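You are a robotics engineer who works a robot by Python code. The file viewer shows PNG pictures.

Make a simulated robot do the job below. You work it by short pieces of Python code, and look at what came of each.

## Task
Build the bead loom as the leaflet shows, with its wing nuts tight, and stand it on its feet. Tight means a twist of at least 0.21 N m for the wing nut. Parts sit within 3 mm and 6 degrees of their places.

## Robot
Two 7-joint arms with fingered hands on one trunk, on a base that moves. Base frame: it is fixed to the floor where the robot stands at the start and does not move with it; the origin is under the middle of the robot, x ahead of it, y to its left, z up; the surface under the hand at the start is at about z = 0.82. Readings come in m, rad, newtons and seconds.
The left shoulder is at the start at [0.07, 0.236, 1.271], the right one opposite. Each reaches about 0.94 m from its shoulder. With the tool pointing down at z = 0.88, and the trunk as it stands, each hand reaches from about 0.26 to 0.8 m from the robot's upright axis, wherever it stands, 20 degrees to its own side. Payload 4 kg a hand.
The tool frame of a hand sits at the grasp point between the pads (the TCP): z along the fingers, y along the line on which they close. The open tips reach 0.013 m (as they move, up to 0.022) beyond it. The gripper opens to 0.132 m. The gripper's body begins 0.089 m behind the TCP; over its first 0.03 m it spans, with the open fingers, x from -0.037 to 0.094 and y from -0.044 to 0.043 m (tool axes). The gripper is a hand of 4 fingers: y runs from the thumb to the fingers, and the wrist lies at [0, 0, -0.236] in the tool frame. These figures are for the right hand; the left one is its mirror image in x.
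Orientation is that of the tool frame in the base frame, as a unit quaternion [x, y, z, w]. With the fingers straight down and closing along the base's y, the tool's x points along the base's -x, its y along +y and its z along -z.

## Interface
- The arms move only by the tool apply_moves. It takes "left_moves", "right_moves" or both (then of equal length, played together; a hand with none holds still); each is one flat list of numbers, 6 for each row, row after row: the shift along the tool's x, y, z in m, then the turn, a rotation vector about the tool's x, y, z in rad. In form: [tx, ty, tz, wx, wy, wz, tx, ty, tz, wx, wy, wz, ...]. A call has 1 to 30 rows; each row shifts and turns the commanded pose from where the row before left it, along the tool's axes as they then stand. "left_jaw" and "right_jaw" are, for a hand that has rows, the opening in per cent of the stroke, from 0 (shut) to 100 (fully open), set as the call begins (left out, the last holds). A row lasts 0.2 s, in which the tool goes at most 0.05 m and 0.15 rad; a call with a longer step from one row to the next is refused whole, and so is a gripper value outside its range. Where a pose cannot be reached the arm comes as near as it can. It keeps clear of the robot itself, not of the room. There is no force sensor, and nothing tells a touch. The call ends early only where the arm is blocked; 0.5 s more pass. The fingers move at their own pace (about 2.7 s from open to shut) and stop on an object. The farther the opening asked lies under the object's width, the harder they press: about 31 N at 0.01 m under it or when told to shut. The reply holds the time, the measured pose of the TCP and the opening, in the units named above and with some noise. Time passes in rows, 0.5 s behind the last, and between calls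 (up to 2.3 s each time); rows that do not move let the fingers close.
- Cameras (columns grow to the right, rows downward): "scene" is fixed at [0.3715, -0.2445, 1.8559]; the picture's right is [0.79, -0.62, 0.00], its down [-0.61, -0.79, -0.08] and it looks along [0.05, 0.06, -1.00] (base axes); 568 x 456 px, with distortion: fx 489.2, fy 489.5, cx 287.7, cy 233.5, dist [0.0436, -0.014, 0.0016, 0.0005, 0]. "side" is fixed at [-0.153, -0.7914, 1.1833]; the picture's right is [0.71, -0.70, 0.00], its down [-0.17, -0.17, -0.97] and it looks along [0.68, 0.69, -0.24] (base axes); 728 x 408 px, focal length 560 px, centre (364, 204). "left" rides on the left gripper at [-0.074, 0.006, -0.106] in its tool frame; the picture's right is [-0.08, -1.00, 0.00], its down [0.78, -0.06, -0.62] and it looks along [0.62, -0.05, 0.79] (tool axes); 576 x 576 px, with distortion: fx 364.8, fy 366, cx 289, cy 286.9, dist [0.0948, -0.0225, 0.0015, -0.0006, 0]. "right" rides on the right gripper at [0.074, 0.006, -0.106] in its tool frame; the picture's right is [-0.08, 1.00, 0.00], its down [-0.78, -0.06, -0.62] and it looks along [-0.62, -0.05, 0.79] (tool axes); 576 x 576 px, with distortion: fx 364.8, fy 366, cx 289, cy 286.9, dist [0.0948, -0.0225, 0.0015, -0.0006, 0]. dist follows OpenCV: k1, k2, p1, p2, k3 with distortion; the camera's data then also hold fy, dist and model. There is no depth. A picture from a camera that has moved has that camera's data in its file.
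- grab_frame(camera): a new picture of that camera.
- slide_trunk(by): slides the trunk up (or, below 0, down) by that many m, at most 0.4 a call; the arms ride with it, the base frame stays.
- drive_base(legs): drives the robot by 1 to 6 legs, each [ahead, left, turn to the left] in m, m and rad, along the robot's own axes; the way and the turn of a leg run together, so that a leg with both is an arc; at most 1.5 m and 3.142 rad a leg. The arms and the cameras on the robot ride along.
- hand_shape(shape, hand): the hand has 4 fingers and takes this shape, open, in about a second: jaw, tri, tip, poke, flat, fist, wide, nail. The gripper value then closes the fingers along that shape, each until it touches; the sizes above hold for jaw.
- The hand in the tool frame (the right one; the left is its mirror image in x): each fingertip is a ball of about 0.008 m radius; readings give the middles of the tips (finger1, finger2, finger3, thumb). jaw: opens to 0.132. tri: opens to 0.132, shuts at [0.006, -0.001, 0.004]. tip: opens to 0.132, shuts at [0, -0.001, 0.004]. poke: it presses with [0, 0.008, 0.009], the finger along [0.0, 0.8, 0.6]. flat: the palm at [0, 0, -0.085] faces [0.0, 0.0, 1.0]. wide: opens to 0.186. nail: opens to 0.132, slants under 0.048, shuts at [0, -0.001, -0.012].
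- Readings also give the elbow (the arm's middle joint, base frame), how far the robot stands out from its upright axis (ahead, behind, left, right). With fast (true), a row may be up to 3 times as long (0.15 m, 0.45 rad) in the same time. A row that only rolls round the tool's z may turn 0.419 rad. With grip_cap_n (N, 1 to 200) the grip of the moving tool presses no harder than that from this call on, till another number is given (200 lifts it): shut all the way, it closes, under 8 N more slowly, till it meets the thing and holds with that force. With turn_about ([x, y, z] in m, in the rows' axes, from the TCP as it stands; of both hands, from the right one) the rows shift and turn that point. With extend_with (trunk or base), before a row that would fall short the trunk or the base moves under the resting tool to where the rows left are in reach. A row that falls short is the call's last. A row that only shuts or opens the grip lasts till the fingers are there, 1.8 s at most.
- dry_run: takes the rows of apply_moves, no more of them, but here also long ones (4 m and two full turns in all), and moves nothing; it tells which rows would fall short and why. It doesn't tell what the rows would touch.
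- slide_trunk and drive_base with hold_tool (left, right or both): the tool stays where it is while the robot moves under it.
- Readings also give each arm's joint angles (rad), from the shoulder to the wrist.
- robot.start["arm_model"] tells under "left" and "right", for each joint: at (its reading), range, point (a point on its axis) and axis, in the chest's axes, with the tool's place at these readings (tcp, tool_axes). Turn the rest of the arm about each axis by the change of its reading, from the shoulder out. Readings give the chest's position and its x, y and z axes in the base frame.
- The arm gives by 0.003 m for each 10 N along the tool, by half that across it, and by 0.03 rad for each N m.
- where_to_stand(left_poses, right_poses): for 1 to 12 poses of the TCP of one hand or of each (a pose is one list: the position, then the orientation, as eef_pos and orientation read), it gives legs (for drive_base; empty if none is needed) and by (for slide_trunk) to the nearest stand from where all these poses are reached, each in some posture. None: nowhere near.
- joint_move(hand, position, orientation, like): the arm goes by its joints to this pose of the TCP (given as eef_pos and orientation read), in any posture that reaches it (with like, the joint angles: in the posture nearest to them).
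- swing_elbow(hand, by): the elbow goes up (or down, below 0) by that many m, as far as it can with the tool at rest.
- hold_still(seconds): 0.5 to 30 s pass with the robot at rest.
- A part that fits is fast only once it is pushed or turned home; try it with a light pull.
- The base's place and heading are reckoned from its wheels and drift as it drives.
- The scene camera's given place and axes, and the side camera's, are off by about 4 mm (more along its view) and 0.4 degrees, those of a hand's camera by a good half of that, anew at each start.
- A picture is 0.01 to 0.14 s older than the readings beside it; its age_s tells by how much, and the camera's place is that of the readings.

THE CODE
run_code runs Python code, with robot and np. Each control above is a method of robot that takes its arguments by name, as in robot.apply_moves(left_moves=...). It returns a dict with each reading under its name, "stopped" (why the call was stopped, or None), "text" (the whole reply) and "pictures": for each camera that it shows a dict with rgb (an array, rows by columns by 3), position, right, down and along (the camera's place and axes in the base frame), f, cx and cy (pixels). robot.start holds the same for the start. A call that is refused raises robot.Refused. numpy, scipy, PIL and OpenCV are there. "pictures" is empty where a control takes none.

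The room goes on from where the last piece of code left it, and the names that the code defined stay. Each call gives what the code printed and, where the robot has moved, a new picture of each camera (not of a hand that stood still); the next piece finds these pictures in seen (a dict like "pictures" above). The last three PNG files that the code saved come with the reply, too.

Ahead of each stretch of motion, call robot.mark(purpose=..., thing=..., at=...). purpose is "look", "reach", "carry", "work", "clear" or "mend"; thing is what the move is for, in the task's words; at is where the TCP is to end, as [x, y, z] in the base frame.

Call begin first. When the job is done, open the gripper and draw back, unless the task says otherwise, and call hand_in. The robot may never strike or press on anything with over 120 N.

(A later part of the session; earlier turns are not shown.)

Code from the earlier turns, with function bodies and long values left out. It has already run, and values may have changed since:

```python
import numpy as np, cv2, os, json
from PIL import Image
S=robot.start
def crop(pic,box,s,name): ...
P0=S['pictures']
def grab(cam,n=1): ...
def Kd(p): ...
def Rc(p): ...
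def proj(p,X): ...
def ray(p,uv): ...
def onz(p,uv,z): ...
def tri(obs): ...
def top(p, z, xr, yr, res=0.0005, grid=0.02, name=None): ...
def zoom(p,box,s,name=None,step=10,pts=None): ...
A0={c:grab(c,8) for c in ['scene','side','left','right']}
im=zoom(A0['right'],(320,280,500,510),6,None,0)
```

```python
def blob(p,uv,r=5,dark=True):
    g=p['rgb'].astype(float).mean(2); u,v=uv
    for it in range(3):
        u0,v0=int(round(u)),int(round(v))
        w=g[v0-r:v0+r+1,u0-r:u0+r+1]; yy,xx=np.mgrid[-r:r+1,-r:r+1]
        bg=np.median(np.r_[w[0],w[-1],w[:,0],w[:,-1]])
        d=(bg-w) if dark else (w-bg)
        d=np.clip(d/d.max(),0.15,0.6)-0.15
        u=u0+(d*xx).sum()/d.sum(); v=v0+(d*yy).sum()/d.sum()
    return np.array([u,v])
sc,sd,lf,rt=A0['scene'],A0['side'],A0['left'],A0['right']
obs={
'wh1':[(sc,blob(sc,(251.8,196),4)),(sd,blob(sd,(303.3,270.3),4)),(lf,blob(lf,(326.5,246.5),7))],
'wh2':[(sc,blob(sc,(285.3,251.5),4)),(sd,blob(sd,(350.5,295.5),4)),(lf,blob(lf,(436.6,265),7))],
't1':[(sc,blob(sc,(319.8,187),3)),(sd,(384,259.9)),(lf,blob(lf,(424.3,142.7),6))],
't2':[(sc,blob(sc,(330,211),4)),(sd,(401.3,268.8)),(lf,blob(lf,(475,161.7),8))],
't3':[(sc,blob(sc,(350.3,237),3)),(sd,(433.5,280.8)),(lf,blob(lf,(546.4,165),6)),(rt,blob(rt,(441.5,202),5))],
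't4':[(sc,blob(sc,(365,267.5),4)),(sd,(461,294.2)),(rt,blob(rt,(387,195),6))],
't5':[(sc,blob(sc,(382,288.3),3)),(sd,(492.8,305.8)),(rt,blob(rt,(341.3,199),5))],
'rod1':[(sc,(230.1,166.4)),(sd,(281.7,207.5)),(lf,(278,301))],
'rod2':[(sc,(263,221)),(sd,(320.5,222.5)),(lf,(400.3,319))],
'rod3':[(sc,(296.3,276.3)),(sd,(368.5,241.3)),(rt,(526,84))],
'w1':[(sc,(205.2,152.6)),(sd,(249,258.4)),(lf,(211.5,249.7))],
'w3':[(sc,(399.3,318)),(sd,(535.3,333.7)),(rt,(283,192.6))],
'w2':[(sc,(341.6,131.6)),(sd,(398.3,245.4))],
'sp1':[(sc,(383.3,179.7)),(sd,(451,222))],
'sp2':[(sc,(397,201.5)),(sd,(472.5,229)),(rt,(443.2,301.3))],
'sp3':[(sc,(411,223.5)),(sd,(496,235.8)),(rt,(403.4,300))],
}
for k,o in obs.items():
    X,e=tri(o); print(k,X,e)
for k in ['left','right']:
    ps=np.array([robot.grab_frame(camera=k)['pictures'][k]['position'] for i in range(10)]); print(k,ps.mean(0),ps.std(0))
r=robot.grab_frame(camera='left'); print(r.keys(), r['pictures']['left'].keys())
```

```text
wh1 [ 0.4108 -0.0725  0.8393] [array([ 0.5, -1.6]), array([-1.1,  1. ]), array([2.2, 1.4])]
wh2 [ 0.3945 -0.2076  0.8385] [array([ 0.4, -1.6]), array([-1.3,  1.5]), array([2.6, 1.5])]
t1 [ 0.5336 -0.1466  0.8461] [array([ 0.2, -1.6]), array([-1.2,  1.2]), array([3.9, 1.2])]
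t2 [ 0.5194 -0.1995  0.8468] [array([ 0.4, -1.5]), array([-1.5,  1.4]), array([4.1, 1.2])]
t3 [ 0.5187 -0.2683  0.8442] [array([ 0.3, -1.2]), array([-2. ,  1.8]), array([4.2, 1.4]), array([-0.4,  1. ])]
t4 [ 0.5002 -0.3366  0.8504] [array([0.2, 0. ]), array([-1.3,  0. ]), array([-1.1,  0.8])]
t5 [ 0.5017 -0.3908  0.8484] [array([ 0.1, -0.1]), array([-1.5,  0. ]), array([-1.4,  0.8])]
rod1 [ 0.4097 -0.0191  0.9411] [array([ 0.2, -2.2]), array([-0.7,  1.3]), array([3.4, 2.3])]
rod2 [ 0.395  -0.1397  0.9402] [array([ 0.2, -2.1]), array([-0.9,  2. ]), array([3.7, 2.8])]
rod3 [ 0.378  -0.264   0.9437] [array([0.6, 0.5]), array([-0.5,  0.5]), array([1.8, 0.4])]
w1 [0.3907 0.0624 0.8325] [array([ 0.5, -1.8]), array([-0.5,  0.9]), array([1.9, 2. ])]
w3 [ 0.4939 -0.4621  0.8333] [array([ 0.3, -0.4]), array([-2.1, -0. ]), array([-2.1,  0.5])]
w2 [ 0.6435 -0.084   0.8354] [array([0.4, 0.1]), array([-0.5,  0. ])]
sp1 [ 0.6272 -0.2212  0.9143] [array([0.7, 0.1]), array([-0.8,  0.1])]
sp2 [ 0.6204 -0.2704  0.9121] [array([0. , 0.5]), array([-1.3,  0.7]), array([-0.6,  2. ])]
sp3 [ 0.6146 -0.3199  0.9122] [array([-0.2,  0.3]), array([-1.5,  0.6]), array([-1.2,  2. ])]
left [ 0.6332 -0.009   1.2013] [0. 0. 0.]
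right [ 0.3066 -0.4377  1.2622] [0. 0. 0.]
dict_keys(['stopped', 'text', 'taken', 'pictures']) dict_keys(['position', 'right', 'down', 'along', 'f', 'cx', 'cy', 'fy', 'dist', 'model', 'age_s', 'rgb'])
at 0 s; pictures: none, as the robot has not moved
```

```python
src='''
import numpy as np, cv2
from scipy.spatial.transform import Rotation as R
from scipy.optimize import least_squares
from scipy.ndimage import map_coordinates
CAL={c:np.zeros(6) for c in ['scene','side','left','right']}
def cal(p,cam=None,c=None,extra=None):
    cam=cam or p['cam']; c=CAL[cam] if c is None else c
    if extra is not None: c=c+extra
    raw=p.get('raw',p); M=Rc(raw); q=dict(p); q['raw']={k:raw[k] for k in ['position','right','down','along']}; q['cam']=cam
    q['position']=raw['position']+M.T@c[:3]
    M2=(M.T@R.from_rotvec(c[3:]).as_matrix()).T
    q['right'],q['down'],q['along']=M2
    return q
SH=dict(L=0.140,H=0.050,PH=0.080,PW=0.033,NC=0.1235,NW=0.010,ND=0.010,TC=0.110,TW=0.019,TH=0.013,T=0.009,RU=0.124,RV=0.018,RV2=0.022,HU=0.068,HV=0.027,rs=0.0033,rb=0.005)
def outline(s):
    h=[(s['TC']-s['TW']/2,0),(s['TC']-s['TW']/2,-s['TH']),(s['TC']+s['TW']/2,-s['TH']),(s['TC']+s['TW']/2,0),(s['L'],0),(s['L'],s['PH']),
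       (s['NC']+s['NW']/2,s['PH']),(s['NC']+s['NW']/2,s['PH']-s['ND']),(s['NC']-s['NW']/2,s['PH']-s['ND']),(s['NC']-s['NW']/2,s['PH']),(s['L']-s['PW'],s['PH']),(s['L']-s['PW'],s['H'])]
    return np.array(h+[(-a,b) for a,b in h[::-1]])
def holes(s,teal):
    h=[(s['HU'],s['HV'],s['rb']),(-s['HU'],s['HV'],s['rb'])]
    if teal: h+=[(s['RU'],s['RV'],s['rs']),(-s['RU'],s['RV'],s['rs']),(0,s['RV2'],s['rs'])]
    return h
_o=outline(SH); NS=[max(1,int(np.linalg.norm(_o[(i+1)%len(_o)]-_o[i])/0.005)) for i in range(len(_o))]
def samples(s,teal,w=0.):
    o=outline(s); P=[];N=[];K=[]
    for i in range(len(o)):
        a,b=o[i],o[(i+1)%len(o)]; d=b-a; l=np.linalg.norm(d); d=d/l; n=NS[i]
        m=min(0.004,l*0.45); t=np.linspace(m,l-m,n) if n>1 else np.array([l/2])
        P.append(a+t[:,None]*d); N.append(np.tile([d[1],-d[0]],(n,1))); K+=[0]*n
    an=np.linspace(0,2*np.pi,12,endpoint=False); c=np.c_[np.cos(an),np.sin(an)]
    for u,v,r in holes(s,teal):
        P.append(np.array([u,v])+r*c); N.append(-c); K+=[1]*12
    P=np.vstack(P);N=np.vstack(N)
    return np.c_[P,np.full(len(P),w)],np.c_[N,np.zeros(len(P))],np.array(K)
def pose(v):
    T=np.eye(4); T[:3,:3]=R.from_rotvec([0,0,v[5]]).as_matrix()@R.from_rotvec([v[3],v[4],0]).as_matrix(); T[:3,3]=v[:3]; return T
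def tf(T,P): return np.asarray(P,float)@T[:3,:3].T+T[:3,3]
def findedge(p,uv,n,rng=3.,minG=8):
    im=p['f32'] if 'f32' in p else p['rgb'].astype(np.float32)
    s=np.arange(-rng-1.5,rng+1.51,0.25); t=np.c_[-n[:,1],n[:,0]]
    prof=0
    for k in (-0.6,0,0.6):
        q=uv[:,None,:]+s[None,:,None]*n[:,None,:]+k*t[:,None,:]
        prof=prof+np.stack([map_coordinates(im[...,c],[q[...,1],q[...,0]],order=1,mode='nearest') for c in range(3)],-1)/3
    g=np.linalg.norm(prof[:,4:]-prof[:,:-4],axis=2); sg=s[2:-2]
    gw=g*np.exp(-0.5*(sg/(rng*0.9))**2); gw[:,:4]=0; gw[:,-4:]=0
    i=gw.argmax(1); off=np.zeros(len(uv)); G=g[np.arange(len(uv)),i]
    for j in range(len(uv)):
        lo,hi=max(i[j]-5,0),min(i[j]+6,len(sg)); w=np.clip(g[j,lo:hi]-0.5*g[j,lo:hi].max(),0,None); off[j]=(w*sg[lo:hi]).sum()/max(w.sum(),1e-6)
    return uv+off[:,None]*n,G>minG
def iscol(p,uv,kind):
    im=p['rgb'].astype(np.float32); c=np.stack([map_coordinates(im[...,k],[uv[:,1],uv[:,0]],order=1,mode='constant') for k in range(3)],-1)
    if kind=='teal': return (c[:,1]-c[:,0]>35)
    if kind=='wood': return (c[:,0]-c[:,2]>35)&(c[:,0]>95)
def measure_panel(p,T,s,teal,rng=3.,w=0.,sgn=1):
    P,N,K=samples(s,teal,w); X=tf(T,P); Nw=N@T[:3,:3].T; up=T[:3,2]*sgn; Tw=np.cross(up,Nw)
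    uv=proj(p,X); t=proj(p,X+Tw*1e-4)-uv; t/=np.linalg.norm(t,axis=1)[:,None]+1e-12; n=np.c_[t[:,1],-t[:,0]]
    d=proj(p,X+Nw*1e-4)-uv; n*=np.sign((d*n).sum(1))[:,None]
    h,wd=p['rgb'].shape[:2]; ok=(uv[:,0]>5)&(uv[:,0]<wd-5)&(uv[:,1]>5)&(uv[:,1]<h-5)
    side=((proj(p,X-up*s['T'])-uv)*n).sum(1)
    if not teal: ok&=(side<0.4)|(side>3.0)|(K==1)
    else: ok&=(side<0.4)|(side>2.0)|(K==1)
    e,g=findedge(p,uv,n,rng); ok&=g
    kind='teal' if teal else 'wood'
    ok&=iscol(p,e-n*2.5,kind)&iscol(p,e-n*3+t*2,kind)&iscol(p,e-n*3-t*2,kind)
    return np.where(ok)[0],e[ok],n[ok]
def drawpanel(p,T,s,teal,box,sc,name=None,im=None,ws=(0.,),col=(255,0,0)):
    if im is None: im=zoom(p,box,sc,None,20)
    def pl(X):
        q=((proj(p,X)-box[:2]+0.5)*sc-0.5)
        if np.abs(q).max()<2e4: cv2.polylines(im,[np.round(q*16).astype(np.int32)],True,col,1,cv2.LINE_AA,4)
    for w in ws:
        o=outline(s); o=np.vstack([np.linspace(o[i],o[(i+1)%len(o)],8,endpoint=False) for i in range(len(o))]); pl(tf(T,np.c_[o,np.full(len(o),w)]))
    an=np.linspace(0,2*np.pi,24)
    for u,v,r in holes(s,True): pl(tf(T,np.c_[u+r*np.cos(an),v+r*np.sin(an),an*0+ws[0]]))
    if name: Image.fromarray(im).save(name)
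    return im
'''
exec(src)
for c in A0: A0[c]['cam']=c
# point bundle first
names=list(obs); cams=['scene','side','left','right']
camof={id(A0[c]):c for c in cams}
sig={'scene':np.r_[0.003,0.003,0.006,[0.005]*3],'side':np.r_[0.003,0.003,0.006,[0.005]*3],'left':np.r_[0.0017,0.0017,0.003,[0.003]*3],'right':np.r_[0.0017,0.0017,0.003,[0.003]*3]}
def res(x):
    r=[];C={c:cal(A0[c],c,x[6*i:6*i+6]) for i,c in enumerate(cams)}
    for i,c in enumerate(cams): r+=list(x[6*i:6*i+6]/sig[c])
    for j,k in enumerate(names):
        for p,uv in obs[k]: r+=list((proj(C[camof[id(p)]],x[24+3*j:27+3*j])-uv)/(0.8 if k[:3]=='rod' else 0.3))
    return np.array(r)
x0=np.r_[np.zeros(24),np.concatenate([tri(obs[k])[0] for k in names])]
o=least_squares(res,x0,loss='soft_l1',x_scale=0.001)
for i,c in enumerate(cams): CAL[c]=o.x[6*i:6*i+6]; print(c,CAL[c])
PT={k:o.x[24+3*j:27+3*j] for j,k in enumerate(names)}
for k in names: print(k,PT[k])
print(np.sqrt(np.mean(o.fun[24:]**2)))
```

```text
scene [-0.0004 -0.0011  0.0011  0.0025 -0.0001 -0.002 ]
side [-0.0012  0.0024  0.0018 -0.0044 -0.0023 -0.0001]
left [ 0.0005 -0.0002 -0.0002 -0.0002  0.0002 -0.0015]
right [-0.0001  0.0004 -0.0024 -0.0001 -0.0012  0.0007]
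wh1 [ 0.4098 -0.071   0.8343]
wh2 [ 0.394  -0.2065  0.8343]
t1 [ 0.5335 -0.1449  0.841 ]
t2 [ 0.5193 -0.198   0.8422]
t3 [ 0.5193 -0.2666  0.8406]
t4 [ 0.5029 -0.3334  0.8424]
t5 [ 0.5043 -0.3883  0.8408]
rod1 [ 0.4084 -0.0168  0.9363]
rod2 [ 0.3946 -0.138   0.936 ]
rod3 [ 0.3788 -0.2606  0.9369]
w1 [0.3893 0.0652 0.8265]
w3 [ 0.4964 -0.4605  0.826 ]
w2 [ 0.6468 -0.0778  0.8258]
sp1 [ 0.6303 -0.2164  0.906 ]
sp2 [ 0.6246 -0.2664  0.9048]
sp3 [ 0.6186 -0.3163  0.9051]
0.37722997667682234
at 0 s; pictures: none, as the robot has not moved
```

```python
src2='''
SK=['L','H','PH','PW','NC','NW','ND','TC','TW','TH','RU','RV','RV2','HU','HV','rs','rb']
def bundle(views,PO,SH,pts=(),its=3,rng=2.5,fitshape=True,verbose=True,psig=np.r_[[0.0003]*3,[0.0005]*3]):
    # views: list of (pic,{objname:teal?}); PO: name->6 pose ; pts: list of [(viewidx,uv,sigma)]
    on=list(PO); cams=['scene','side','left','right']; hv=[i for i,(p,_) in enumerate(views) if p['cam'] in('left','right')]
    P0=[tri([(cal(views[i][0]),uv) for i,uv,_ in o])[0] for o in pts]
    x=np.r_[np.concatenate([CAL[c] for c in cams]),[SH[k] for k in SK],np.concatenate([PO[k] for k in on]),np.zeros(6*len(hv)),np.ravel(P0)]
    i1=24+len(SK); i2=i1+6*len(on); i3=i2+6*len(hv); s0=np.array([SH[k] for k in SK])
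    def unpack(x):
        s=dict(SH); s.update(zip(SK,x[24:i1])); po={k:x[i1+6*j:i1+6*j+6] for j,k in enumerate(on)}
        V=[cal(p,None,x[6*cams.index(p['cam']):][:6],x[i2+6*hv.index(i):][:6] if i in hv else None) for i,(p,_) in enumerate(views)]
        return s,po,V
    for it in range(its):
        s,po,V=unpack(x); ms=[]
        for i,(p,ob) in enumerate(views):
            for k,teal in ob.items(): ms.append((i,k,teal)+measure_panel(V[i],pose(po[k]),s,teal,rng if it<its-1 else 2.))
        def res(x,split=False):
            s,po,V=unpack(x); sm={t:samples(s,t)[0] for t in(False,True)}; r=[]
            for i,k,teal,idx,e,n in ms: r.append(((proj(V[i],tf(pose(po[k]),sm[teal][idx]))-e)*n).sum(1)/0.4)
            if split: return r
            for j,o in enumerate(pts):
                for i,uv,sg in o: r.append((proj(V[i],x[i3+3*j:i3+3*j+3])-uv)/sg)
            r=[np.sign(a)*np.sqrt(np.log1p(a*a)) for a in r]
            for j,c in enumerate(cams): r.append(x[6*j:6*j+6]/sig[c])
            r.append((x[24:i1]-s0)/(0.005 if fitshape else 1e-5)); r.append(x[i2:i3]/np.tile(psig,len(hv)))
            for k in on:
                if k.startswith('wood'): r.append(po[k][3:5]/0.0005)
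            return np.concatenate(r)
        o=least_squares(res,x,x_scale=0.001,max_nfev=25); x=o.x
    s,po,V=unpack(x)
    if verbose:
        for m,r in zip(ms,res(x,True)):
            if len(r): print(m[0],views[m[0]][0]['cam'],m[1],len(r),'med px %.2f'%(np.median(np.abs(r))*0.4))
    return dict(s=s,po=po,V=V,cal={c:x[6*j:6*j+6] for j,c in enumerate(cams)},pts=x[i3:].reshape(-1,3),ex=x[i2:i3].reshape(-1,6),J=o.jac)
'''
exec(src2)
# panel frame: u along length, v to the posts, w up
d=PT['wh2']-PT['wh1']; yaw=np.arctan2(d[1],d[0]); Tm=pose([0,0,0,0,0,yaw]); c=(PT['wh1']+PT['wh2'])/2-Tm[:3,1]*SH['HV']
PO={'wood':np.r_[c,0,0,yaw]}
d=PT['t1']-PT['t5']; yaw=np.arctan2(d[1],d[0]); Tm=pose([0,0,0,0.1,0,yaw]); c=(PT['t2']+PT['t4'])/2-Tm[:3,1]*SH['HV']
PO['teal']=np.r_[c,0.1,0,yaw]
SH.update(RU=0.1225,RV=0.016,RV2=0.019,HU=0.068)
views=[(A0[c],{'wood':False,'teal':True}) for c in cams]
pts0=[[(cams.index(camof[id(p)]),uv,0.8 if k[:3]=='rod' else 0.35) for p,uv in obs[k]] for k in names if k[:2] in('ro','sp') or k in('w1','w2','w3')]
B=bundle(views,PO,SH,pts0,its=4,rng=3.5)
print({k:round(v*1000,1) for k,v in B['s'].items()}); print(B['po']); print(B['cal']); print(B['pts'])
for i,(nm,box,s_) in {1:('a.png',(250,230,520,330),5),2:('b.png',(250,90,576,310),4),3:('c.png',(310,10,576,240),4)}.items():
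    im=drawpanel(B['V'][i],pose(B['po']['wood']),B['s'],False,box,s_,ws=(0,-0.009)); drawpanel(B['V'][i],pose(B['po']['teal']),B['s'],True,box,s_,nm,im,ws=(0,-0.009))
```

```text
0 scene wood 161 med px 0.05
0 scene teal 150 med px 0.06
1 side wood 154 med px 0.09
1 side teal 177 med px 0.14
2 left wood 152 med px 0.10
2 left teal 129 med px 0.09
3 right wood 60 med px 0.09
3 right teal 132 med px 0.12
{'L': np.float64(140.7), 'H': np.float64(48.3), 'PH': np.float64(78.3), 'PW': np.float64(32.3), 'NC': np.float64(124.5), 'NW': np.float64(10.3), 'ND': np.float64(9.9), 'TC': np.float64(110.4), 'TW': np.float64(18.4), 'TH': np.float64(14.0), 'T': 9.0, 'RU': np.float64(122.5), 'RV': np.float64(18.1), 'RV2': np.float64(18.2), 'HU': np.float64(68.3), 'HV': np.float64(26.1), 'rs': np.float64(3.0), 'rb': np.float64(4.9)}
{'wood': array([ 0.3754, -0.1364,  0.8352,  0.0001,  0.0002, -1.6888]), 'teal': array([ 0.5361, -0.2695,  0.8376,  0.2106, -0.001 ,  1.4531])}
{'scene': array([-0.0001, -0.0009,  0.0012,  0.0018, -0.0002, -0.0024]), 'side': array([-0.0012,  0.001 ,  0.0012, -0.0052, -0.0022, -0.0002]), 'left': array([ 0.0007, -0.0005, -0.0005, -0.0026,  0.0009,  0.0008]), 'right': array([ 0.    ,  0.    , -0.0023, -0.0011, -0.0019, -0.0022])}
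[[ 0.4083 -0.0172  0.9369]
 [ 0.3944 -0.1384  0.9369]
 [ 0.3779 -0.2622  0.9382]
 [ 0.389   0.0645  0.8271]
 [ 0.496  -0.461   0.827 ]
 [ 0.6459 -0.0787  0.8266]
 [ 0.6296 -0.2171  0.9069]
 [ 0.6236 -0.267   0.9055]
 [ 0.6178 -0.3169  0.906 ]]
at 0 s; pictures: a.png, b.png, c.png
```

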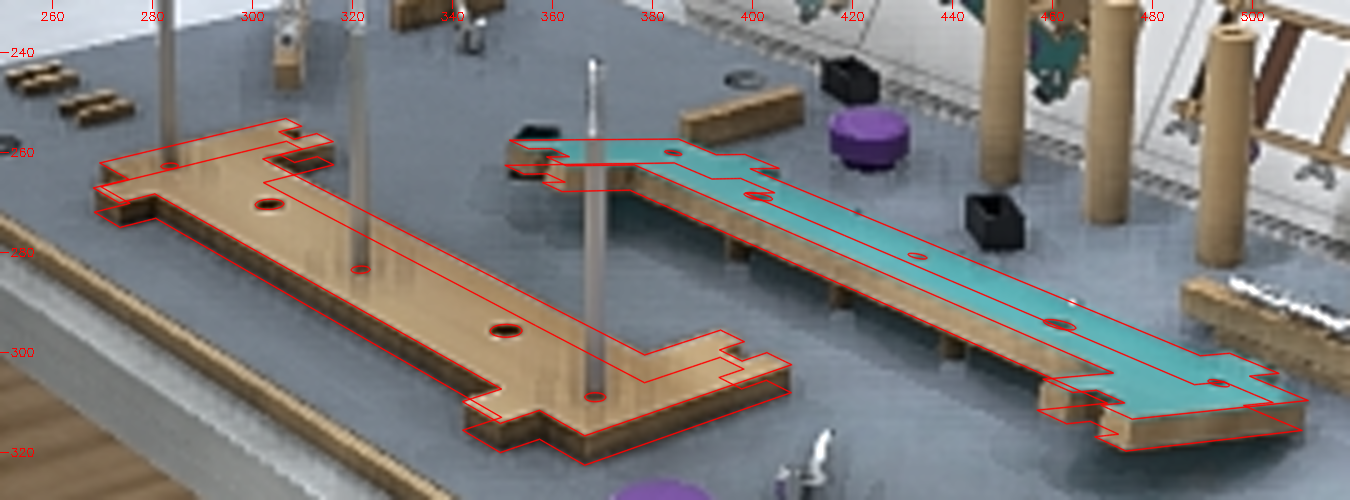

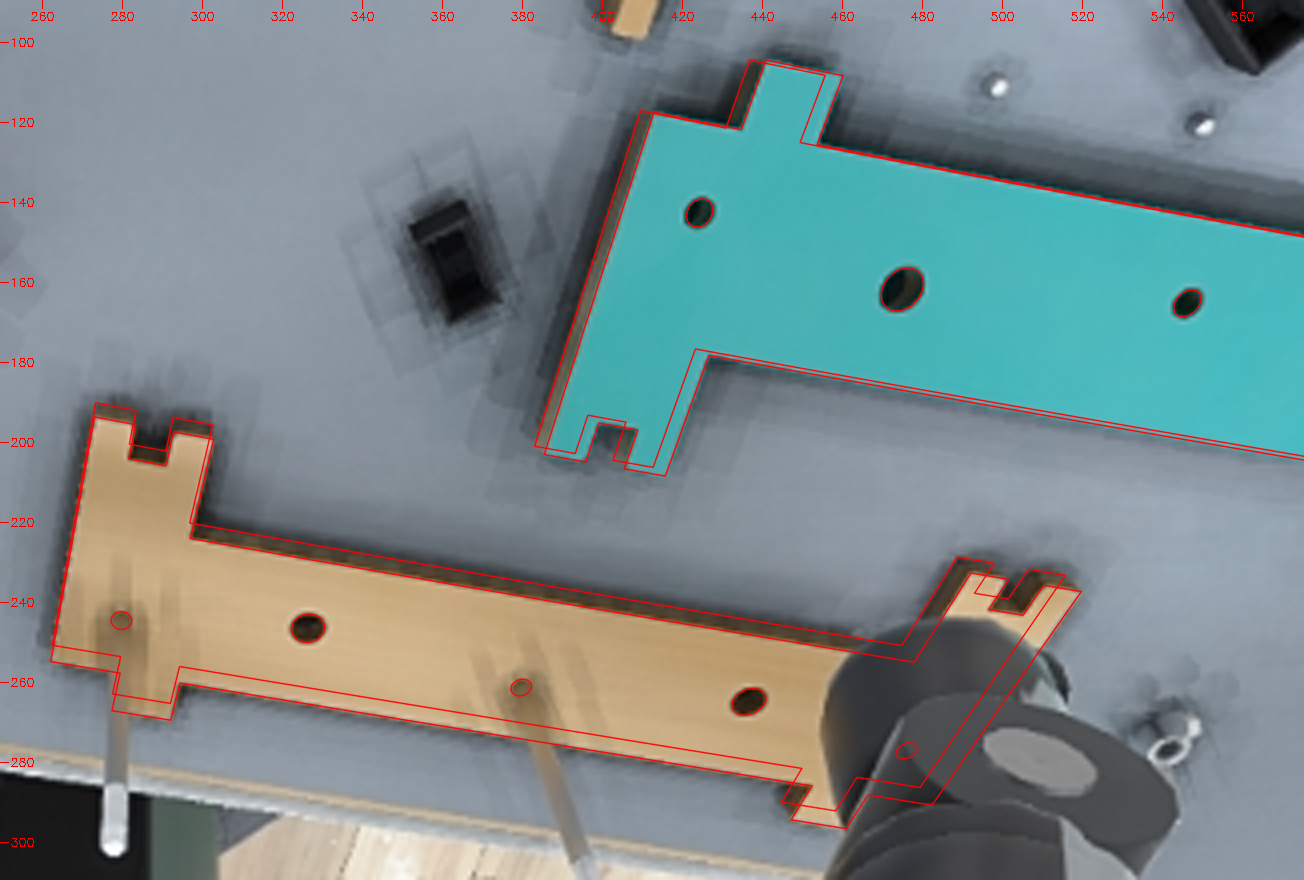

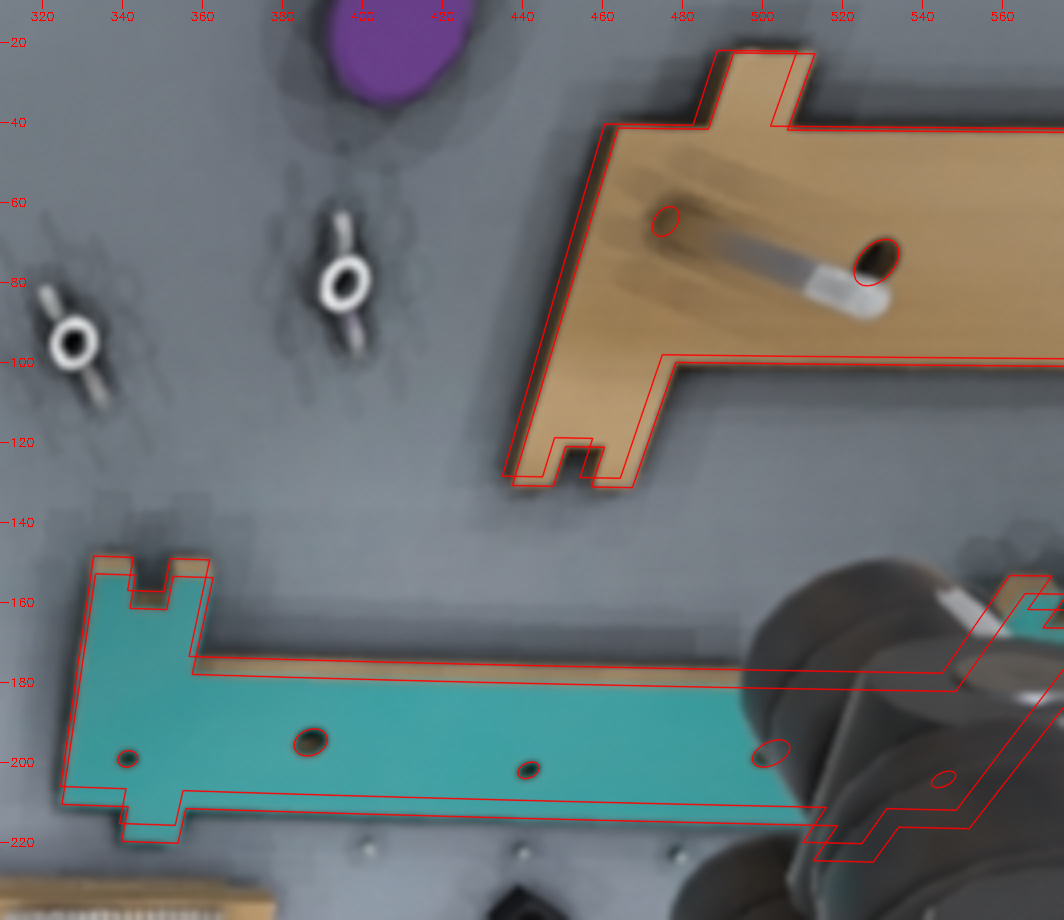

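```python
SH=B['s']; PO=B['po']; CAL.update(B['cal']); V0=dict(zip(cams,B['V']))
src3='''
def basis(a):
    a=np.array(a,float); a/=np.linalg.norm(a); e=np.cross(a,[1,0,0] if abs(a[0])<0.8 else [0,1,0]); e/=np.linalg.norm(e); return e,np.cross(a,e),a
def cylsil(p,c,a,r,hs):
    a=np.array(a,float); a/=np.linalg.norm(a); C=np.array(c)+np.outer(hs,a); v=p['position']-C; v-=np.outer(v@a,a); d=np.linalg.norm(v,axis=1)[:,None]; v/=d
    s=np.cross(a,v); k=r/d; out=[]
    for sg in(1,-1): n=k*v+sg*np.sqrt(1-k*k)*s; out.append((C+r*n,n))
    return np.vstack([o[0] for o in out]),np.vstack([o[1] for o in out])
def drawcyl(im,p,box,sc,c,a,r,h0,h1,col=(255,0,0)):
    e,f,a=basis(a); an=np.linspace(0,2*np.pi,32)
    def pl(X):
        q=((proj(p,X)-box[:2]+0.5)*sc-0.5)
        if np.abs(q).max()<2e4: cv2.polylines(im,[np.round(q*16).astype(np.int32)],False,col,1,cv2.LINE_AA,4)
    for h in(h0,h1): pl(np.array(c)+a*h+r*(np.outer(np.cos(an),e)+np.outer(np.sin(an),f)))
    X,_=cylsil(p,c,a,r,np.linspace(h0,h1,6)); pl(X[:6]); pl(X[6:]); return im
def edgeobs(p,X,Nw,Tw,rng=3.,minG=8):
    uv=proj(p,X); t=proj(p,X+Tw*1e-4)-uv; t/=np.linalg.norm(t,axis=1)[:,None]+1e-12; n=np.c_[t[:,1],-t[:,0]]
    d=proj(p,X+Nw*1e-4)-uv; n*=np.sign((d*n).sum(1)+1e-15)[:,None]
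    e,g=findedge(p,uv,n,rng,minG); h,wd=p['rgb'].shape[:2]
    g&=(uv[:,0]>4)&(uv[:,0]<wd-4)&(uv[:,1]>4)&(uv[:,1]<h-4)
    return e,n,g
def fitmodel(items,x0,prior,rngs=(4,3,2),minG=8,verbose=True,sig=0.4):
    # items: list of (pic, fn(x,pic)->(X,N,T)); prior: sigmas on x
    x0=np.array(x0,float); x=x0.copy(); prior=np.array(prior,float)
    for rng in rngs:
        ms=[edgeobs(p,*fn(x,p),rng=rng,minG=minG) for p,fn in items]
        def res(x,split=False):
            r=[((proj(p,fn(x,p)[0])-e)*n).sum(1)[g]/sig for (p,fn),(e,n,g) in zip(items,ms)]
            if split: return r
            r=np.concatenate(r); return np.r_[np.sign(r)*np.sqrt(np.log1p(r*r)),(x-x0)/prior]
        o=least_squares(res,x,x_scale=0.001); x=o.x
    if verbose: print('  fit:',[(p['cam'],len(r),round(float(np.median(np.abs(r)))*sig,2) if len(r) else None) for (p,_),r in zip(items,res(x,True))])
    return x
def silfn(get,hs):
    def fn(x,p):
        c,a,r=get(x); X,N=cylsil(p,c,a,r,hs); return X,N,np.tile(np.array(a,float)/np.linalg.norm(a),(len(X),1))
    return fn
def circfn(get,an=np.linspace(0,2*np.pi,24,endpoint=False),rel=False):
    def fn(x,p):
        c,a,r=get(x); e,f,a=basis(a)
        if rel:
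            e=p['position']-c; e=e-a*(e@a); e/=np.linalg.norm(e); f=np.cross(a,e)
        N=np.outer(np.cos(an),e)+np.outer(np.sin(an),f); return np.array(c)+r*N,N,np.cross(a,N)
    return fn
def hcat(ims,name):
    h=max(i.shape[0] for i in ims); Image.fromarray(np.hstack([np.pad(i,((0,h-i.shape[0]),(0,4),(0,0))) for i in ims])).save(name)
def boxat(p,X,r,ry=None):
    u,v=proj(p,np.array(X,float)); ry=ry or r; h,w=p['rgb'].shape[:2]
    u=int(np.clip(u,r,w-r)); v=int(np.clip(v,ry,h-ry)); return np.array([u-r,v-ry,u+r,v+ry])
'''
exec(src3)
ZM=0.826; UP=np.array([0,0,1.])
SP=[]
for i in range(3):
    g=lambda x:([x[0],x[1],ZM],UP,x[2])
    it=[(V0['side'],silfn(g,np.linspace(0.005,0.045,12))),(V0['scene'],circfn(lambda x:([x[0],x[1],0.906],UP,x[2])))]
    if i>0: it.append((V0['right'],silfn(g,np.linspace(0.008,0.07,12))))
    x=fitmodel(it,np.r_[B['pts'][6+i][:2],0.008],[0.003,0.003,0.002],rngs=(2.5,2)); SP.append(x); print('spacer',x)
RL=[]
for uv in [(530.5,291),(563,302)]:
    c=onz(V0['side'],uv,0.838); g=lambda x:([x[0],x[1],ZM],UP,x[2])
    c2=tri([(V0['side'],uv),(V0['right'],(341.5,264) if uv[0]<550 else (299.5,262))])[0]; print(c,c2)
    x=fitmodel([(V0[k],silfn(g,np.linspace(0.02,0.08,12))) for k in['side','right']],np.r_[c2[:2],0.011],[0.004,0.004,0.002],rngs=(3,2)); RL.append(x); print('roller',x)
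Tw=pose(PO['wood'])
for u in(-1,0,1):
    c=tf(Tw,[u*SH['RU'],SH['RV'],0]); g=lambda x:([x[0],x[1],c[2]],UP,x[2])
    x=fitmodel([(V0[k],silfn(g,np.linspace(0.04,0.08,12))) for k in['side','left' if u<1 else 'right']],np.r_[c[:2],0.0027],[0.002,0.002,0.002],rngs=(2,1.5)); print('rod',c,x)
ims=[]
for k,box,s in[('side',np.array([435,210,585,320]),6),('right',np.array([280,245,470,330]),6)]:
    im=zoom(V0[k],box,s)
    for x in SP: drawcyl(im,V0[k],box,s,[x[0],x[1],ZM],UP,x[2],0,0.08)
    for x in RL: drawcyl(im,V0[k],box,s,[x[0],x[1],ZM],UP,x[2],0.01,0.089); drawcyl(im,V0[k],box,s,[x[0],x[1],ZM],UP,0.0045,0.089,0.11)
    Image.fromarray(im).save(k+'.png')
```

```text
  fit: [('side', 24, 0.16), ('scene', 24, 1.88)]
spacer [ 0.6298 -0.2173  0.0078]
  fit: [('side', 24, 0.13), ('scene', 24, 0.95), ('right', 24, 0.08)]
spacer [ 0.628  -0.2646  0.0078]
  fit: [('side', 24, 0.14), ('scene', 24, 0.52), ('right', 24, 0.1)]
spacer [ 0.6184 -0.3165  0.0077]
[ 0.5994 -0.3951  0.838 ] [ 0.6082 -0.3883  0.8329]
  fit: [('side', 24, 0.14), ('right', 24, 0.09)]
roller [ 0.6104 -0.3865  0.0106]
[ 0.5963 -0.4498  0.838 ] [ 0.5975 -0.4476  0.8364]
  fit: [('side', 24, 0.18), ('right', 24, 0.1)]
roller [ 0.6031 -0.4464  0.0105]
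  fit: [('side', 24, 0.13), ('left', 24, 0.15)]
rod [ 0.4078 -0.0168  0.8352] [ 0.4084 -0.0169  0.0028]
  fit: [('side', 21, 0.24), ('left', 24, 0.1)]
rod [ 0.3934 -0.1385  0.8352] [ 0.3939 -0.1383  0.0028]
  fit: [('side', 24, 0.09), ('right', 24, 0.06)]
rod [ 0.379  -0.2601  0.8352] [ 0.379  -0.2599  0.0028]
at 0 s; pictures: side.png, right.png
```

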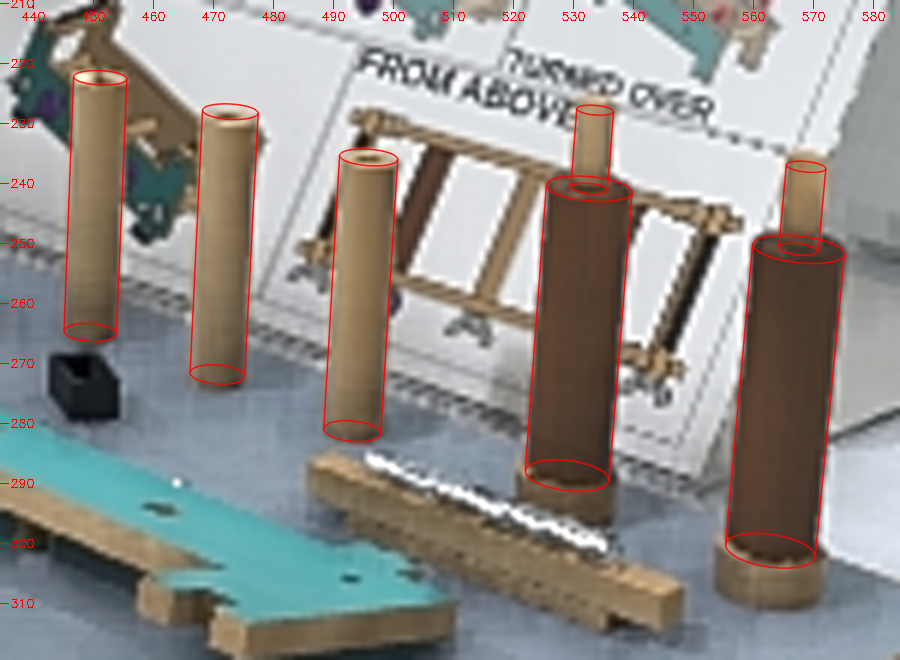

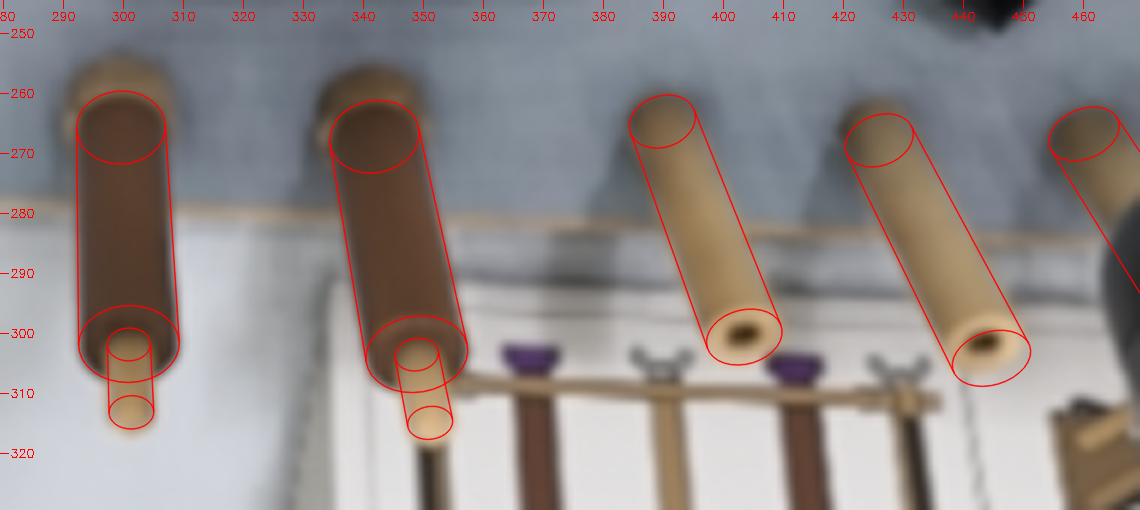

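```python
src4='''
from scipy.spatial.transform import Slerp
from scipy.ndimage import gaussian_filter1d
ST=dict(robot.start); LOG=[]
def meas(h): return np.array(ST[h+'_eef_pos'],float),R.from_quat(ST[h+'_orientation'])
def Tm(p,r):
    T=np.eye(4); T[:3,:3]=r.as_matrix(); T[:3,3]=p; return T
def Pr(T): return T[:3,3].copy(),R.from_matrix(T[:3,:3])
DOWN=R.from_quat([0,1,0,0])
def Rz(a): return R.from_rotvec([0,0,a])
def ori(yaw,tx=0,ty=0): return Rz(yaw)*DOWN*R.from_rotvec([tx,ty,0])
CMD={h:(meas(h)[0],DOWN) for h in('left','right')}
def dense(start,wps,v,w,rad):
    P=[start[0]];Q=[start[1]];t=[0.]
    for wp in wps:
        p,r=np.array(wp[0],float),wp[1] if wp[1] is not None else Q[-1]; vv=wp[2] if len(wp)>2 else v
        rv=(Q[-1].inv()*r).as_rotvec(); a=np.linalg.norm(rv)
        dt=max(np.linalg.norm(p-P[-1])/vv,a/w,1e-3); P.append(p);Q.append(r);t.append(t[-1]+dt)
    t=np.array(t); tt=np.arange(-4*rad-0.02,t[-1]+4*rad+0.03,0.01); tc=np.clip(tt,0,t[-1])
    pp=np.stack([np.interp(tc,t,np.array(P)[:,k]) for k in range(3)],1); qq=Slerp(t,R.concatenate(Q))(tc).as_quat()
    for i in range(1,len(qq)):
        if qq[i]@qq[i-1]<0: qq[i]*=-1
    if rad>0: pp=gaussian_filter1d(pp,rad/0.01,axis=0,mode='nearest'); qq=gaussian_filter1d(qq,rad/0.01,axis=0,mode='nearest')
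    keep=(tt>=-rad*1.2)&(tt<=t[-1]+rad*1.2); pp=pp[keep];qq=qq[keep]; pp[-1]=P[-1]; qq[-1]=Q[-1].as_quat()
    return pp,qq
def plan(h,wps,v=0.2,w=0.68,rad=0.1,n=None,start=None):
    s=start or CMD[h]; pp,qq=dense(s,wps,v,w,rad); n=n or max(1,int(np.ceil((len(pp)-1)*0.01/0.2)))
    idx=np.round(np.linspace(0,len(pp)-1,n+1)).astype(int)[1:]
    return [(pp[i],R.from_quat(qq[i])) for i in idx]
def rows(s,poses):
    out=[];p,r=s
    for p2,r2 in poses: out.append(np.r_[r.inv().apply(p2-p),(r.inv()*r2).as_rotvec()]); p,r=p2,r2
    return np.array(out)
def upd(r):
    ST.update({k:v for k,v in r.items() if k not in('pictures',)}); LOG.append({k:v for k,v in r.items() if k!='pictures'})
def show(hs=('left','right')):
    for h in hs:
        p,q=meas(h); print(h,'pos',p,'err mm',np.round((p-CMD[h][0])*1000,1),'rot err mrad',np.round((q*CMD[h][1].inv()).as_rotvec()*1000,1),'open',ST[h+'_opening'],'j',np.round(ST[h+'_joint angles'],2))
def play(PL,jaw={},quiet=False,**kw):
    n=max(len(v) for v in PL.values()); PL={h:v+[v[-1]]*(n-len(v)) for h,v in PL.items()}
    k=int(np.ceil(n/30)); cuts=np.round(np.linspace(0,n,k+1)).astype(int)
    for a,b in zip(cuts[:-1],cuts[1:]):
        args=dict(kw)
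        for h,v in PL.items():
            args[h+'_moves']=[float(x) for x in rows(CMD[h],v[a:b]).ravel()]
            if jaw.get(h) is not None and a==0: args[h+'_jaw']=float(np.clip(jaw[h]/0.132*100,0,100))
        r=robot.apply_moves(**args); upd(r)
        if r['stopped']:
            print('STOPPED',r['stopped']); print(r['text']); show(list(PL))
            for h in PL: CMD[h]=meas(h)
            raise RuntimeError('stopped')
        for h,v in PL.items(): CMD[h]=v[b-1]
    if not quiet: print('t',ST['t'],'rows',n); show(list(PL))
    return r
def go(left=None,right=None,lj=None,rj=None,v=0.2,w=0.68,rad=0.1,dry=False,**kw):
    W={h:x for h,x in(('left',left),('right',right)) if x is not None}
    PL={h:plan(h,x,v,w,rad) for h,x in W.items()}
    if dry:
        a={}
        n=max(len(x) for x in PL.values()); st=int(np.ceil(n/30))
        for h,x in PL.items():
            x=x+[x[-1]]*(n-len(x)); x=x[::-1][::st][::-1]; a[h+'_moves']=[float(z) for z in rows(CMD[h],x).ravel()]
        r=robot.dry_run(**a); print(n,r['text']); return r
    return play(PL,{'left':lj,'right':rj},**kw)
def grip(h,op,cap=None,n=1):
    kw={} if cap is None else {'grip_cap_n':cap}
    r=play({h:[CMD[h]]*n},{h:op},**kw); print(np.array(ST[h+'_fingertips'])); return r
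def shape(h,s):
    r=robot.hand_shape(shape=s,hand=h); upd(r); print(r['stopped'],ST[h+'_opening'],np.array(ST[h+'_fingertips']))
def mark(p,t,at): robot.mark(purpose=p,thing=t,at=[float(x) for x in at])
def snap(cs=('scene','side','left','right'),n=4):
    out={}
    for c in cs:
        p=grab(c,n); p['cam']=c; p['st']=dict(ST); out[c]=cal(p)
    return out
def fk(h,q,chest=None):
    m=robot.start['arm_model'][h]; T=np.eye(4); pts=[]
    for a,pt,ax,qi in zip(m['at'],m['point'],m['axis'],q):
        pts.append(tf(T,pt)); ax=np.array(ax)/np.linalg.norm(ax); M=np.eye(4); M[:3,:3]=R.from_rotvec(ax*(qi-a)).as_matrix(); M[:3,3]=pt-M[:3,:3]@pt; T=T@M
    E=np.eye(4); E[:3,:3]=R.from_matrix(np.array(m['tool_axes']).T).as_matrix(); E[:3,3]=m['tcp']
    C=np.eye(4); C[:3,:3]=R.from_matrix(np.array(ST['chest axes']).T).as_matrix(); C[:3,3]=ST['chest position'] if chest is None else chest
    return C@T@E,tf(C,np.array(pts))
def ik(h,p,r,q0=None,chest=None):
    m=robot.start['arm_model'][h]; lo,hi=np.array(m['range']).T; q0=np.clip(ST[h+'_joint angles'] if q0 is None else q0,lo+1e-3,hi-1e-3)
    def res(q):
        T,_=fk(h,q,chest); return np.r_[(T[:3,3]-p)*1000,(R.from_matrix(T[:3,:3])*r.inv()).as_rotvec()*300,(q-q0)*0.3]
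    o=least_squares(res,q0,bounds=(lo,hi)); return o.x,np.linalg.norm(o.fun[:6])
'''
exec(src4)
for h in CMD: print(fk(h,ST[h+'_joint angles'])[0][:3,3],meas(h)[0],ST[h+'_orientation'])
YM=PO['wood'][5]+np.pi/2; print(YM)
SPp=np.array([[0.6297,-0.2172],[0.6238,-0.2668],[0.6180,-0.3167]])
go(right=[([0.6297,-0.2172,0.96],ori(YM))],left=[([0.42,0.18,1.0],ori(np.pi/2+YM,0,0.35))],dry=True)
print(ori(np.pi/2+YM,0,0.35).as_matrix())
print(ik('left',np.array([0.42,0.18,1.0]),ori(np.pi/2+YM,0,0.35)))
```

```text
[ 0.5568 -0.0136  1.0967] [ 0.5598 -0.0153  1.0956] [0.0, 1.0, 0.001, 0.001]
[ 0.3779 -0.4413  1.1587] [ 0.3809 -0.4419  1.1548] [0.0, 1.0, 0.001, 0.0]
-0.11798780446292456
13 right hand would fall short: row 10, 11 (row 10: joint 1, 2 at its end (1 is at the shoulder); short by 0.038 m and 0.017 rad; another posture of the arm reaches the last pose; with extend_with the robot looks for a place from which the rows are in reach)
left fingertips at the last pose, as now bent (base frame): [[0.347, 0.211, 0.988], [0.345, 0.189, 0.996], [0.342, 0.168, 1.003], [0.494, 0.172, 0.997]]
right fingertips at the last pose, as now bent (base frame): [[0.614, -0.14, 0.958], [0.637, -0.143, 0.958], [0.66, -0.146, 0.958], [0.62, -0.291, 0.959]]
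[[-0.1106 -0.993  -0.0404]
 [-0.9328  0.1177 -0.3405]
 [ 0.3429  0.     -0.9394]]
(array([ 1.827 ,  1.0444, -1.7952,  2.198 , -1.1846,  0.2765, -0.4868]), np.float64(0.001092442050094961))
at 0 s; pictures: scene, side
```

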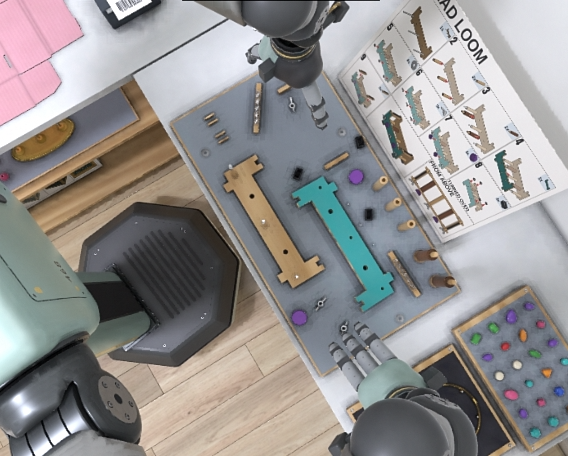

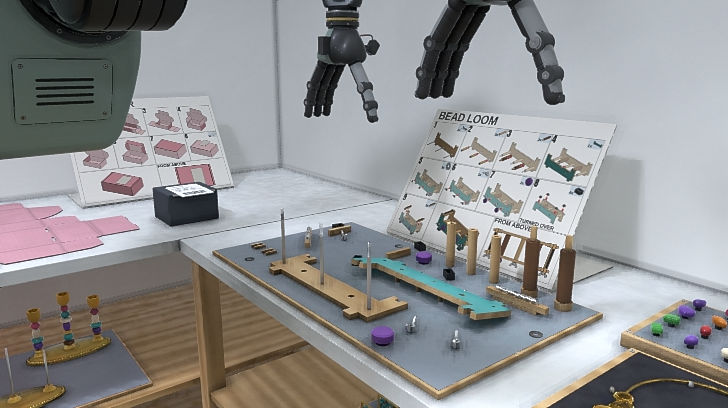

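```python
def ikm(h,p,r,q0,chest=None):
    m=robot.start['arm_model'][h]; lo,hi=np.array(m['range']).T; mid=(lo+hi)/2; hw=(hi-lo)/2; q0=np.clip(q0,lo+1e-3,hi-1e-3)
    def res(q):
        T,_=fk(h,q,chest); return np.r_[(T[:3,3]-p)*1000,(R.from_matrix(T[:3,:3])*r.inv()).as_rotvec()*300,((q-mid)/hw)**4*0.5]
    o=least_squares(res,q0,bounds=(lo,hi),max_nfev=80); return o.x,np.linalg.norm(o.fun[:6]),np.minimum(o.x-lo,hi-o.x).min()
keys=[[0.63,-0.217,0.9],[0.63,-0.217,1.03],[0.408,-0.017,1.02],[0.408,-0.017,0.9],[0.379,-0.26,1.02],[0.379,-0.26,0.9],[0.603,-0.446,0.9],[0.496,-0.46,0.83],[0.33,-0.33,0.84]]
for dz in(0,0.1):
  ch=np.array(ST['chest position'])+[0,0,dz]
  for nm,q0 in[('now',ST['right_joint angles']),('mirror',[1.9,0.5,1.8,1.5,1.3,-0.4,-1.2]),('m2',[1.9,0.5,1.8,1.5,1.3,0.4,1.2])]:
    print(dz,nm)
    for k in keys:
        q,e,mg=ikm('right',np.array(k),ori(YM),np.array(q0),ch); print('  ',k,np.round(q,2),'e %.2f mg %.2f'%(e,mg),'elbow',np.round(fk('right',q,ch)[1][3],2))
```

```text
0 now
   [0.63, -0.217, 0.9] [-1.15  2.57  0.74  1.62 -0.84  0.28  1.15] e 61.15 mg 0.00 elbow [ 0.36 -0.41  1.37]
   [0.63, -0.217, 1.03] [-1.15  2.57  1.1   1.48 -1.29  0.35  1.  ] e 31.52 mg 0.00 elbow [ 0.36 -0.4   1.38]
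   [0.408, -0.017, 1.02] [-1.15  2.57  1.33  2.24 -1.18  0.24  1.82] e 73.82 mg 0.00 elbow [ 0.35 -0.4   1.39]
   [0.408, -0.017, 0.9] [-1.15  2.57  0.97  2.26 -0.86  0.03  1.71] e 105.52 mg 0.00 elbow [ 0.36 -0.4   1.38]
   [0.379, -0.26, 1.02] [-0.65  2.31  0.67  2.39 -1.07  0.29  1.48] e 0.00 mg 0.12 elbow [ 0.24 -0.48  1.45]
   [0.379, -0.26, 0.9] [-0.99  2.38  0.58  2.31 -0.89 -0.04  1.44] e 0.00 mg 0.16 elbow [ 0.3  -0.46  1.39]
   [0.603, -0.446, 0.9] [-1.15  2.51  0.41  1.29 -0.75  0.55  0.8 ] e 0.00 mg 0.00 elbow [ 0.34 -0.43  1.36]
   [0.496, -0.46, 0.83] [-1.1   2.32  0.27  1.63 -0.62  0.27  0.85] e 0.00 mg 0.05 elbow [ 0.3  -0.48  1.35]
   [0.33, -0.33, 0.84] [-0.98  2.23  0.26  2.31 -0.71 -0.22  1.18] e 0.00 mg 0.17 elbow [ 0.27 -0.51  1.37]
0 mirror
   [0.63, -0.217, 0.9] [ 1.89 -0.39  2.46  1.32  0.88  0.46  2.3 ] e 0.00 mg 0.01 elbow [ 0.39 -0.12  1.35]
   [0.63, -0.217, 1.03] [ 2.16 -0.38  2.49  1.38  1.    0.65  2.32] e 0.00 mg 0.02 elbow [ 0.36 -0.12  1.43]
   [0.408, -0.017, 1.02] [ 2.32 -0.4   2.57  1.93  1.25  0.47  2.12] e 191.87 mg 0.00 elbow [ 0.33 -0.12  1.47]
   [0.408, -0.017, 0.9] [ 1.97 -0.4   2.57  1.8   1.15  0.24  2.07] e 189.88 mg 0.00 elbow [ 0.38 -0.12  1.37]
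   [0.379, -0.26, 1.02] [ 2.57 -0.4   2.57  2.39  0.71  0.34  1.6 ] e 26.20 mg 0.00 elbow [ 0.27 -0.12  1.53]
   [0.379, -0.26, 0.9] [ 2.16 -0.4   2.57  2.3   0.75  0.    1.65] e 24.50 mg 0.00 elbow [ 0.36 -0.12  1.43]
   [0.603, -0.446, 0.9] [ 1.76 -0.03  2.16  1.2   1.08  0.38  2.05] e 0.00 mg 0.37 elbow [ 0.42 -0.25  1.32]
   [0.496, -0.46, 0.83] [ 1.67 -0.1   2.14  1.57  1.01  0.1   1.79] e 0.00 mg 0.30 elbow [ 0.42 -0.23  1.29]
   [0.33, -0.33, 0.84] [ 1.94 -0.28  2.52  2.32  0.7  -0.22  1.5 ] e 0.00 mg 0.05 elbow [ 0.4  -0.16  1.37]
0 m2
   [0.63, -0.217, 0.9] [ 1.89 -0.39  2.46  1.32  0.88  0.46  2.3 ] e 0.00 mg 0.01 elbow [ 0.39 -0.12  1.35]
   [0.63, -0.217, 1.03] [ 2.16 -0.38  2.49  1.38  1.    0.65  2.32] e 0.00 mg 0.02 elbow [ 0.36 -0.12  1.43]
   [0.408, -0.017, 1.02] [ 2.32 -0.4   2.57  1.93  1.25  0.47  2.12] e 191.87 mg 0.00 elbow [ 0.33 -0.12  1.47]
   [0.408, -0.017, 0.9] [ 1.97 -0.4   2.57  1.8   1.15  0.24  2.07] e 189.88 mg 0.00 elbow [ 0.38 -0.12  1.37]
   [0.379, -0.26, 1.02] [ 2.57 -0.4   2.57  2.39  0.71  0.34  1.6 ] e 26.20 mg 0.00 elbow [ 0.27 -0.12  1.53]
   [0.379, -0.26, 0.9] [ 2.16 -0.4   2.57  2.3   0.75  0.    1.65] e 24.50 mg 0.00 elbow [ 0.36 -0.12  1.43]
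   [0.603, -0.446, 0.9] [ 1.76 -0.03  2.16  1.2   1.08  0.38  2.05] e 0.00 mg 0.37 elbow [ 0.42 -0.25  1.32]
   [0.496, -0.46, 0.83] [ 1.67 -0.1   2.14  1.57  1.01  0.1   1.79] e 0.00 mg 0.30 elbow [ 0.42 -0.23  1.29]
   [0.33, -0.33, 0.84] [ 1.94 -0.28  2.52  2.32  0.7  -0.22  1.5 ] e 0.00 mg 0.05 elbow [ 0.4  -0.16  1.37]
0.1 now
   [0.63, -0.217, 0.9] [-1.15  2.57  0.52  1.71 -0.55  0.19  1.21] e 110.74 mg 0.00 elbow [ 0.36 -0.41  1.47]
   [0.63, -0.217, 1.03] [-1.15  2.57  0.82  1.59 -0.94  0.31  1.13] e 50.73 mg 0.00 elbow [ 0.36 -0.41  1.47]
   [0.408, -0.017, 1.02] [-1.15  2.57  1.03  2.26 -0.91  0.06  1.74] e 98.33 mg 0.00 elbow [ 0.36 -0.4   1.48]
   [0.408, -0.017, 0.9] [-1.15  2.57  0.71  2.25 -0.61 -0.09  1.58] e 152.48 mg 0.00 elbow [ 0.36 -0.41  1.47]
   [0.379, -0.26, 1.02] [-0.93  2.36  0.59  2.33 -0.92  0.01  1.45] e 0.00 mg 0.18 elbow [ 0.29 -0.47  1.5 ]
   [0.379, -0.26, 0.9] [-1.15  2.57  0.34  2.17 -0.53 -0.16  1.39] e 12.36 mg 0.00 elbow [ 0.35 -0.42  1.46]
   [0.603, -0.446, 0.9] [-1.15  2.57  0.12  1.45 -0.32  0.4   1.05] e 50.67 mg 0.00 elbow [ 0.35 -0.42  1.46]
   [0.496, -0.46, 0.83] [-1.15  2.48 -0.01  1.68 -0.21  0.18  1.02] e 59.10 mg 0.00 elbow [ 0.33 -0.45  1.45]
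   [0.33, -0.33, 0.84] [ 0.62  1.18 -1.23  2.05 -1.2  -0.53  0.82] e 0.02 mg 0.27 elbow [ 0.17 -0.55  1.25]
0.1 mirror
   [0.63, -0.217, 0.9] [ 1.64 -0.37  2.37  1.15  0.86  0.35  2.38] e 0.00 mg 0.03 elbow [ 0.4  -0.13  1.37]
   [0.63, -0.217, 1.03] [ 1.96 -0.4   2.47  1.35  0.9   0.5   2.29] e 0.00 mg 0.01 elbow [ 0.38 -0.12  1.47]
   [0.408, -0.017, 1.02] [ 2.04 -0.4   2.57  1.86  1.16  0.25  2.03] e 191.04 mg 0.00 elbow [ 0.37 -0.12  1.49]
   [0.408, -0.017, 0.9] [ 1.34 -0.4   2.57  0.51  1.18  0.87  3.  ] e 169.41 mg 0.00 elbow [ 0.38 -0.12  1.27]
   [0.379, -0.26, 1.02] [ 2.23 -0.4   2.57  2.33  0.74  0.05  1.63] e 24.75 mg 0.00 elbow [ 0.34 -0.12  1.55]
   [0.379, -0.26, 0.9] [ 1.85 -0.4   2.57  2.12  0.73 -0.18  1.75] e 22.30 mg 0.00 elbow [ 0.39 -0.12  1.43]
   [0.603, -0.446, 0.9] [1.51 0.01 2.1  0.99 1.08 0.23 2.19] e 0.00 mg 0.38 elbow [ 0.42 -0.27  1.33]
   [0.496, -0.46, 0.83] [ 1.39 -0.08  2.08  1.33  1.02 -0.06  1.98] e 0.00 mg 0.32 elbow [ 0.41 -0.24  1.29]
   [0.33, -0.33, 0.84] [ 1.63 -0.29  2.52  2.09  0.69 -0.36  1.66] e 0.00 mg 0.05 elbow [ 0.41 -0.15  1.36]
0.1 m2
   [0.63, -0.217, 0.9] [ 1.64 -0.37  2.37  1.15  0.86  0.35  2.38] e 0.00 mg 0.03 elbow [ 0.4  -0.13  1.37]
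   [0.63, -0.217, 1.03] [ 1.96 -0.4   2.47  1.35  0.9   0.5   2.29] e 0.00 mg 0.01 elbow [ 0.38 -0.12  1.47]
   [0.408, -0.017, 1.02] [ 2.04 -0.4   2.57  1.86  1.16  0.25  2.03] e 191.04 mg 0.00 elbow [ 0.37 -0.12  1.49]
   [0.408, -0.017, 0.9] [ 1.34 -0.4   2.57  0.51  1.18  0.87  3.  ] e 169.41 mg 0.00 elbow [ 0.38 -0.12  1.27]
   [0.379, -0.26, 1.02] [ 2.23 -0.4   2.57  2.33  0.74  0.05  1.63] e 24.75 mg 0.00 elbow [ 0.34 -0.12  1.55]
   [0.379, -0.26, 0.9] [ 1.85 -0.4   2.57  2.12  0.73 -0.18  1.75] e 22.30 mg 0.00 elbow [ 0.39 -0.12  1.43]
   [0.603, -0.446, 0.9] [1.51 0.01 2.1  0.99 1.08 0.23 2.19] e 0.00 mg 0.38 elbow [ 0.42 -0.27  1.33]
   [0.496, -0.46, 0.83] [ 1.39 -0.08  2.08  1.33  1.02 -0.06  1.98] e 0.00 mg 0.32 elbow [ 0.41 -0.24  1.29]
   [0.33, -0.33, 0.84] [ 1.63 -0.29  2.52  2.09  0.69 -0.36  1.66] e 0.00 mg 0.05 elbow [ 0.41 -0.15  1.36]
at 0 s; pictures: none, as the robot has not moved
```

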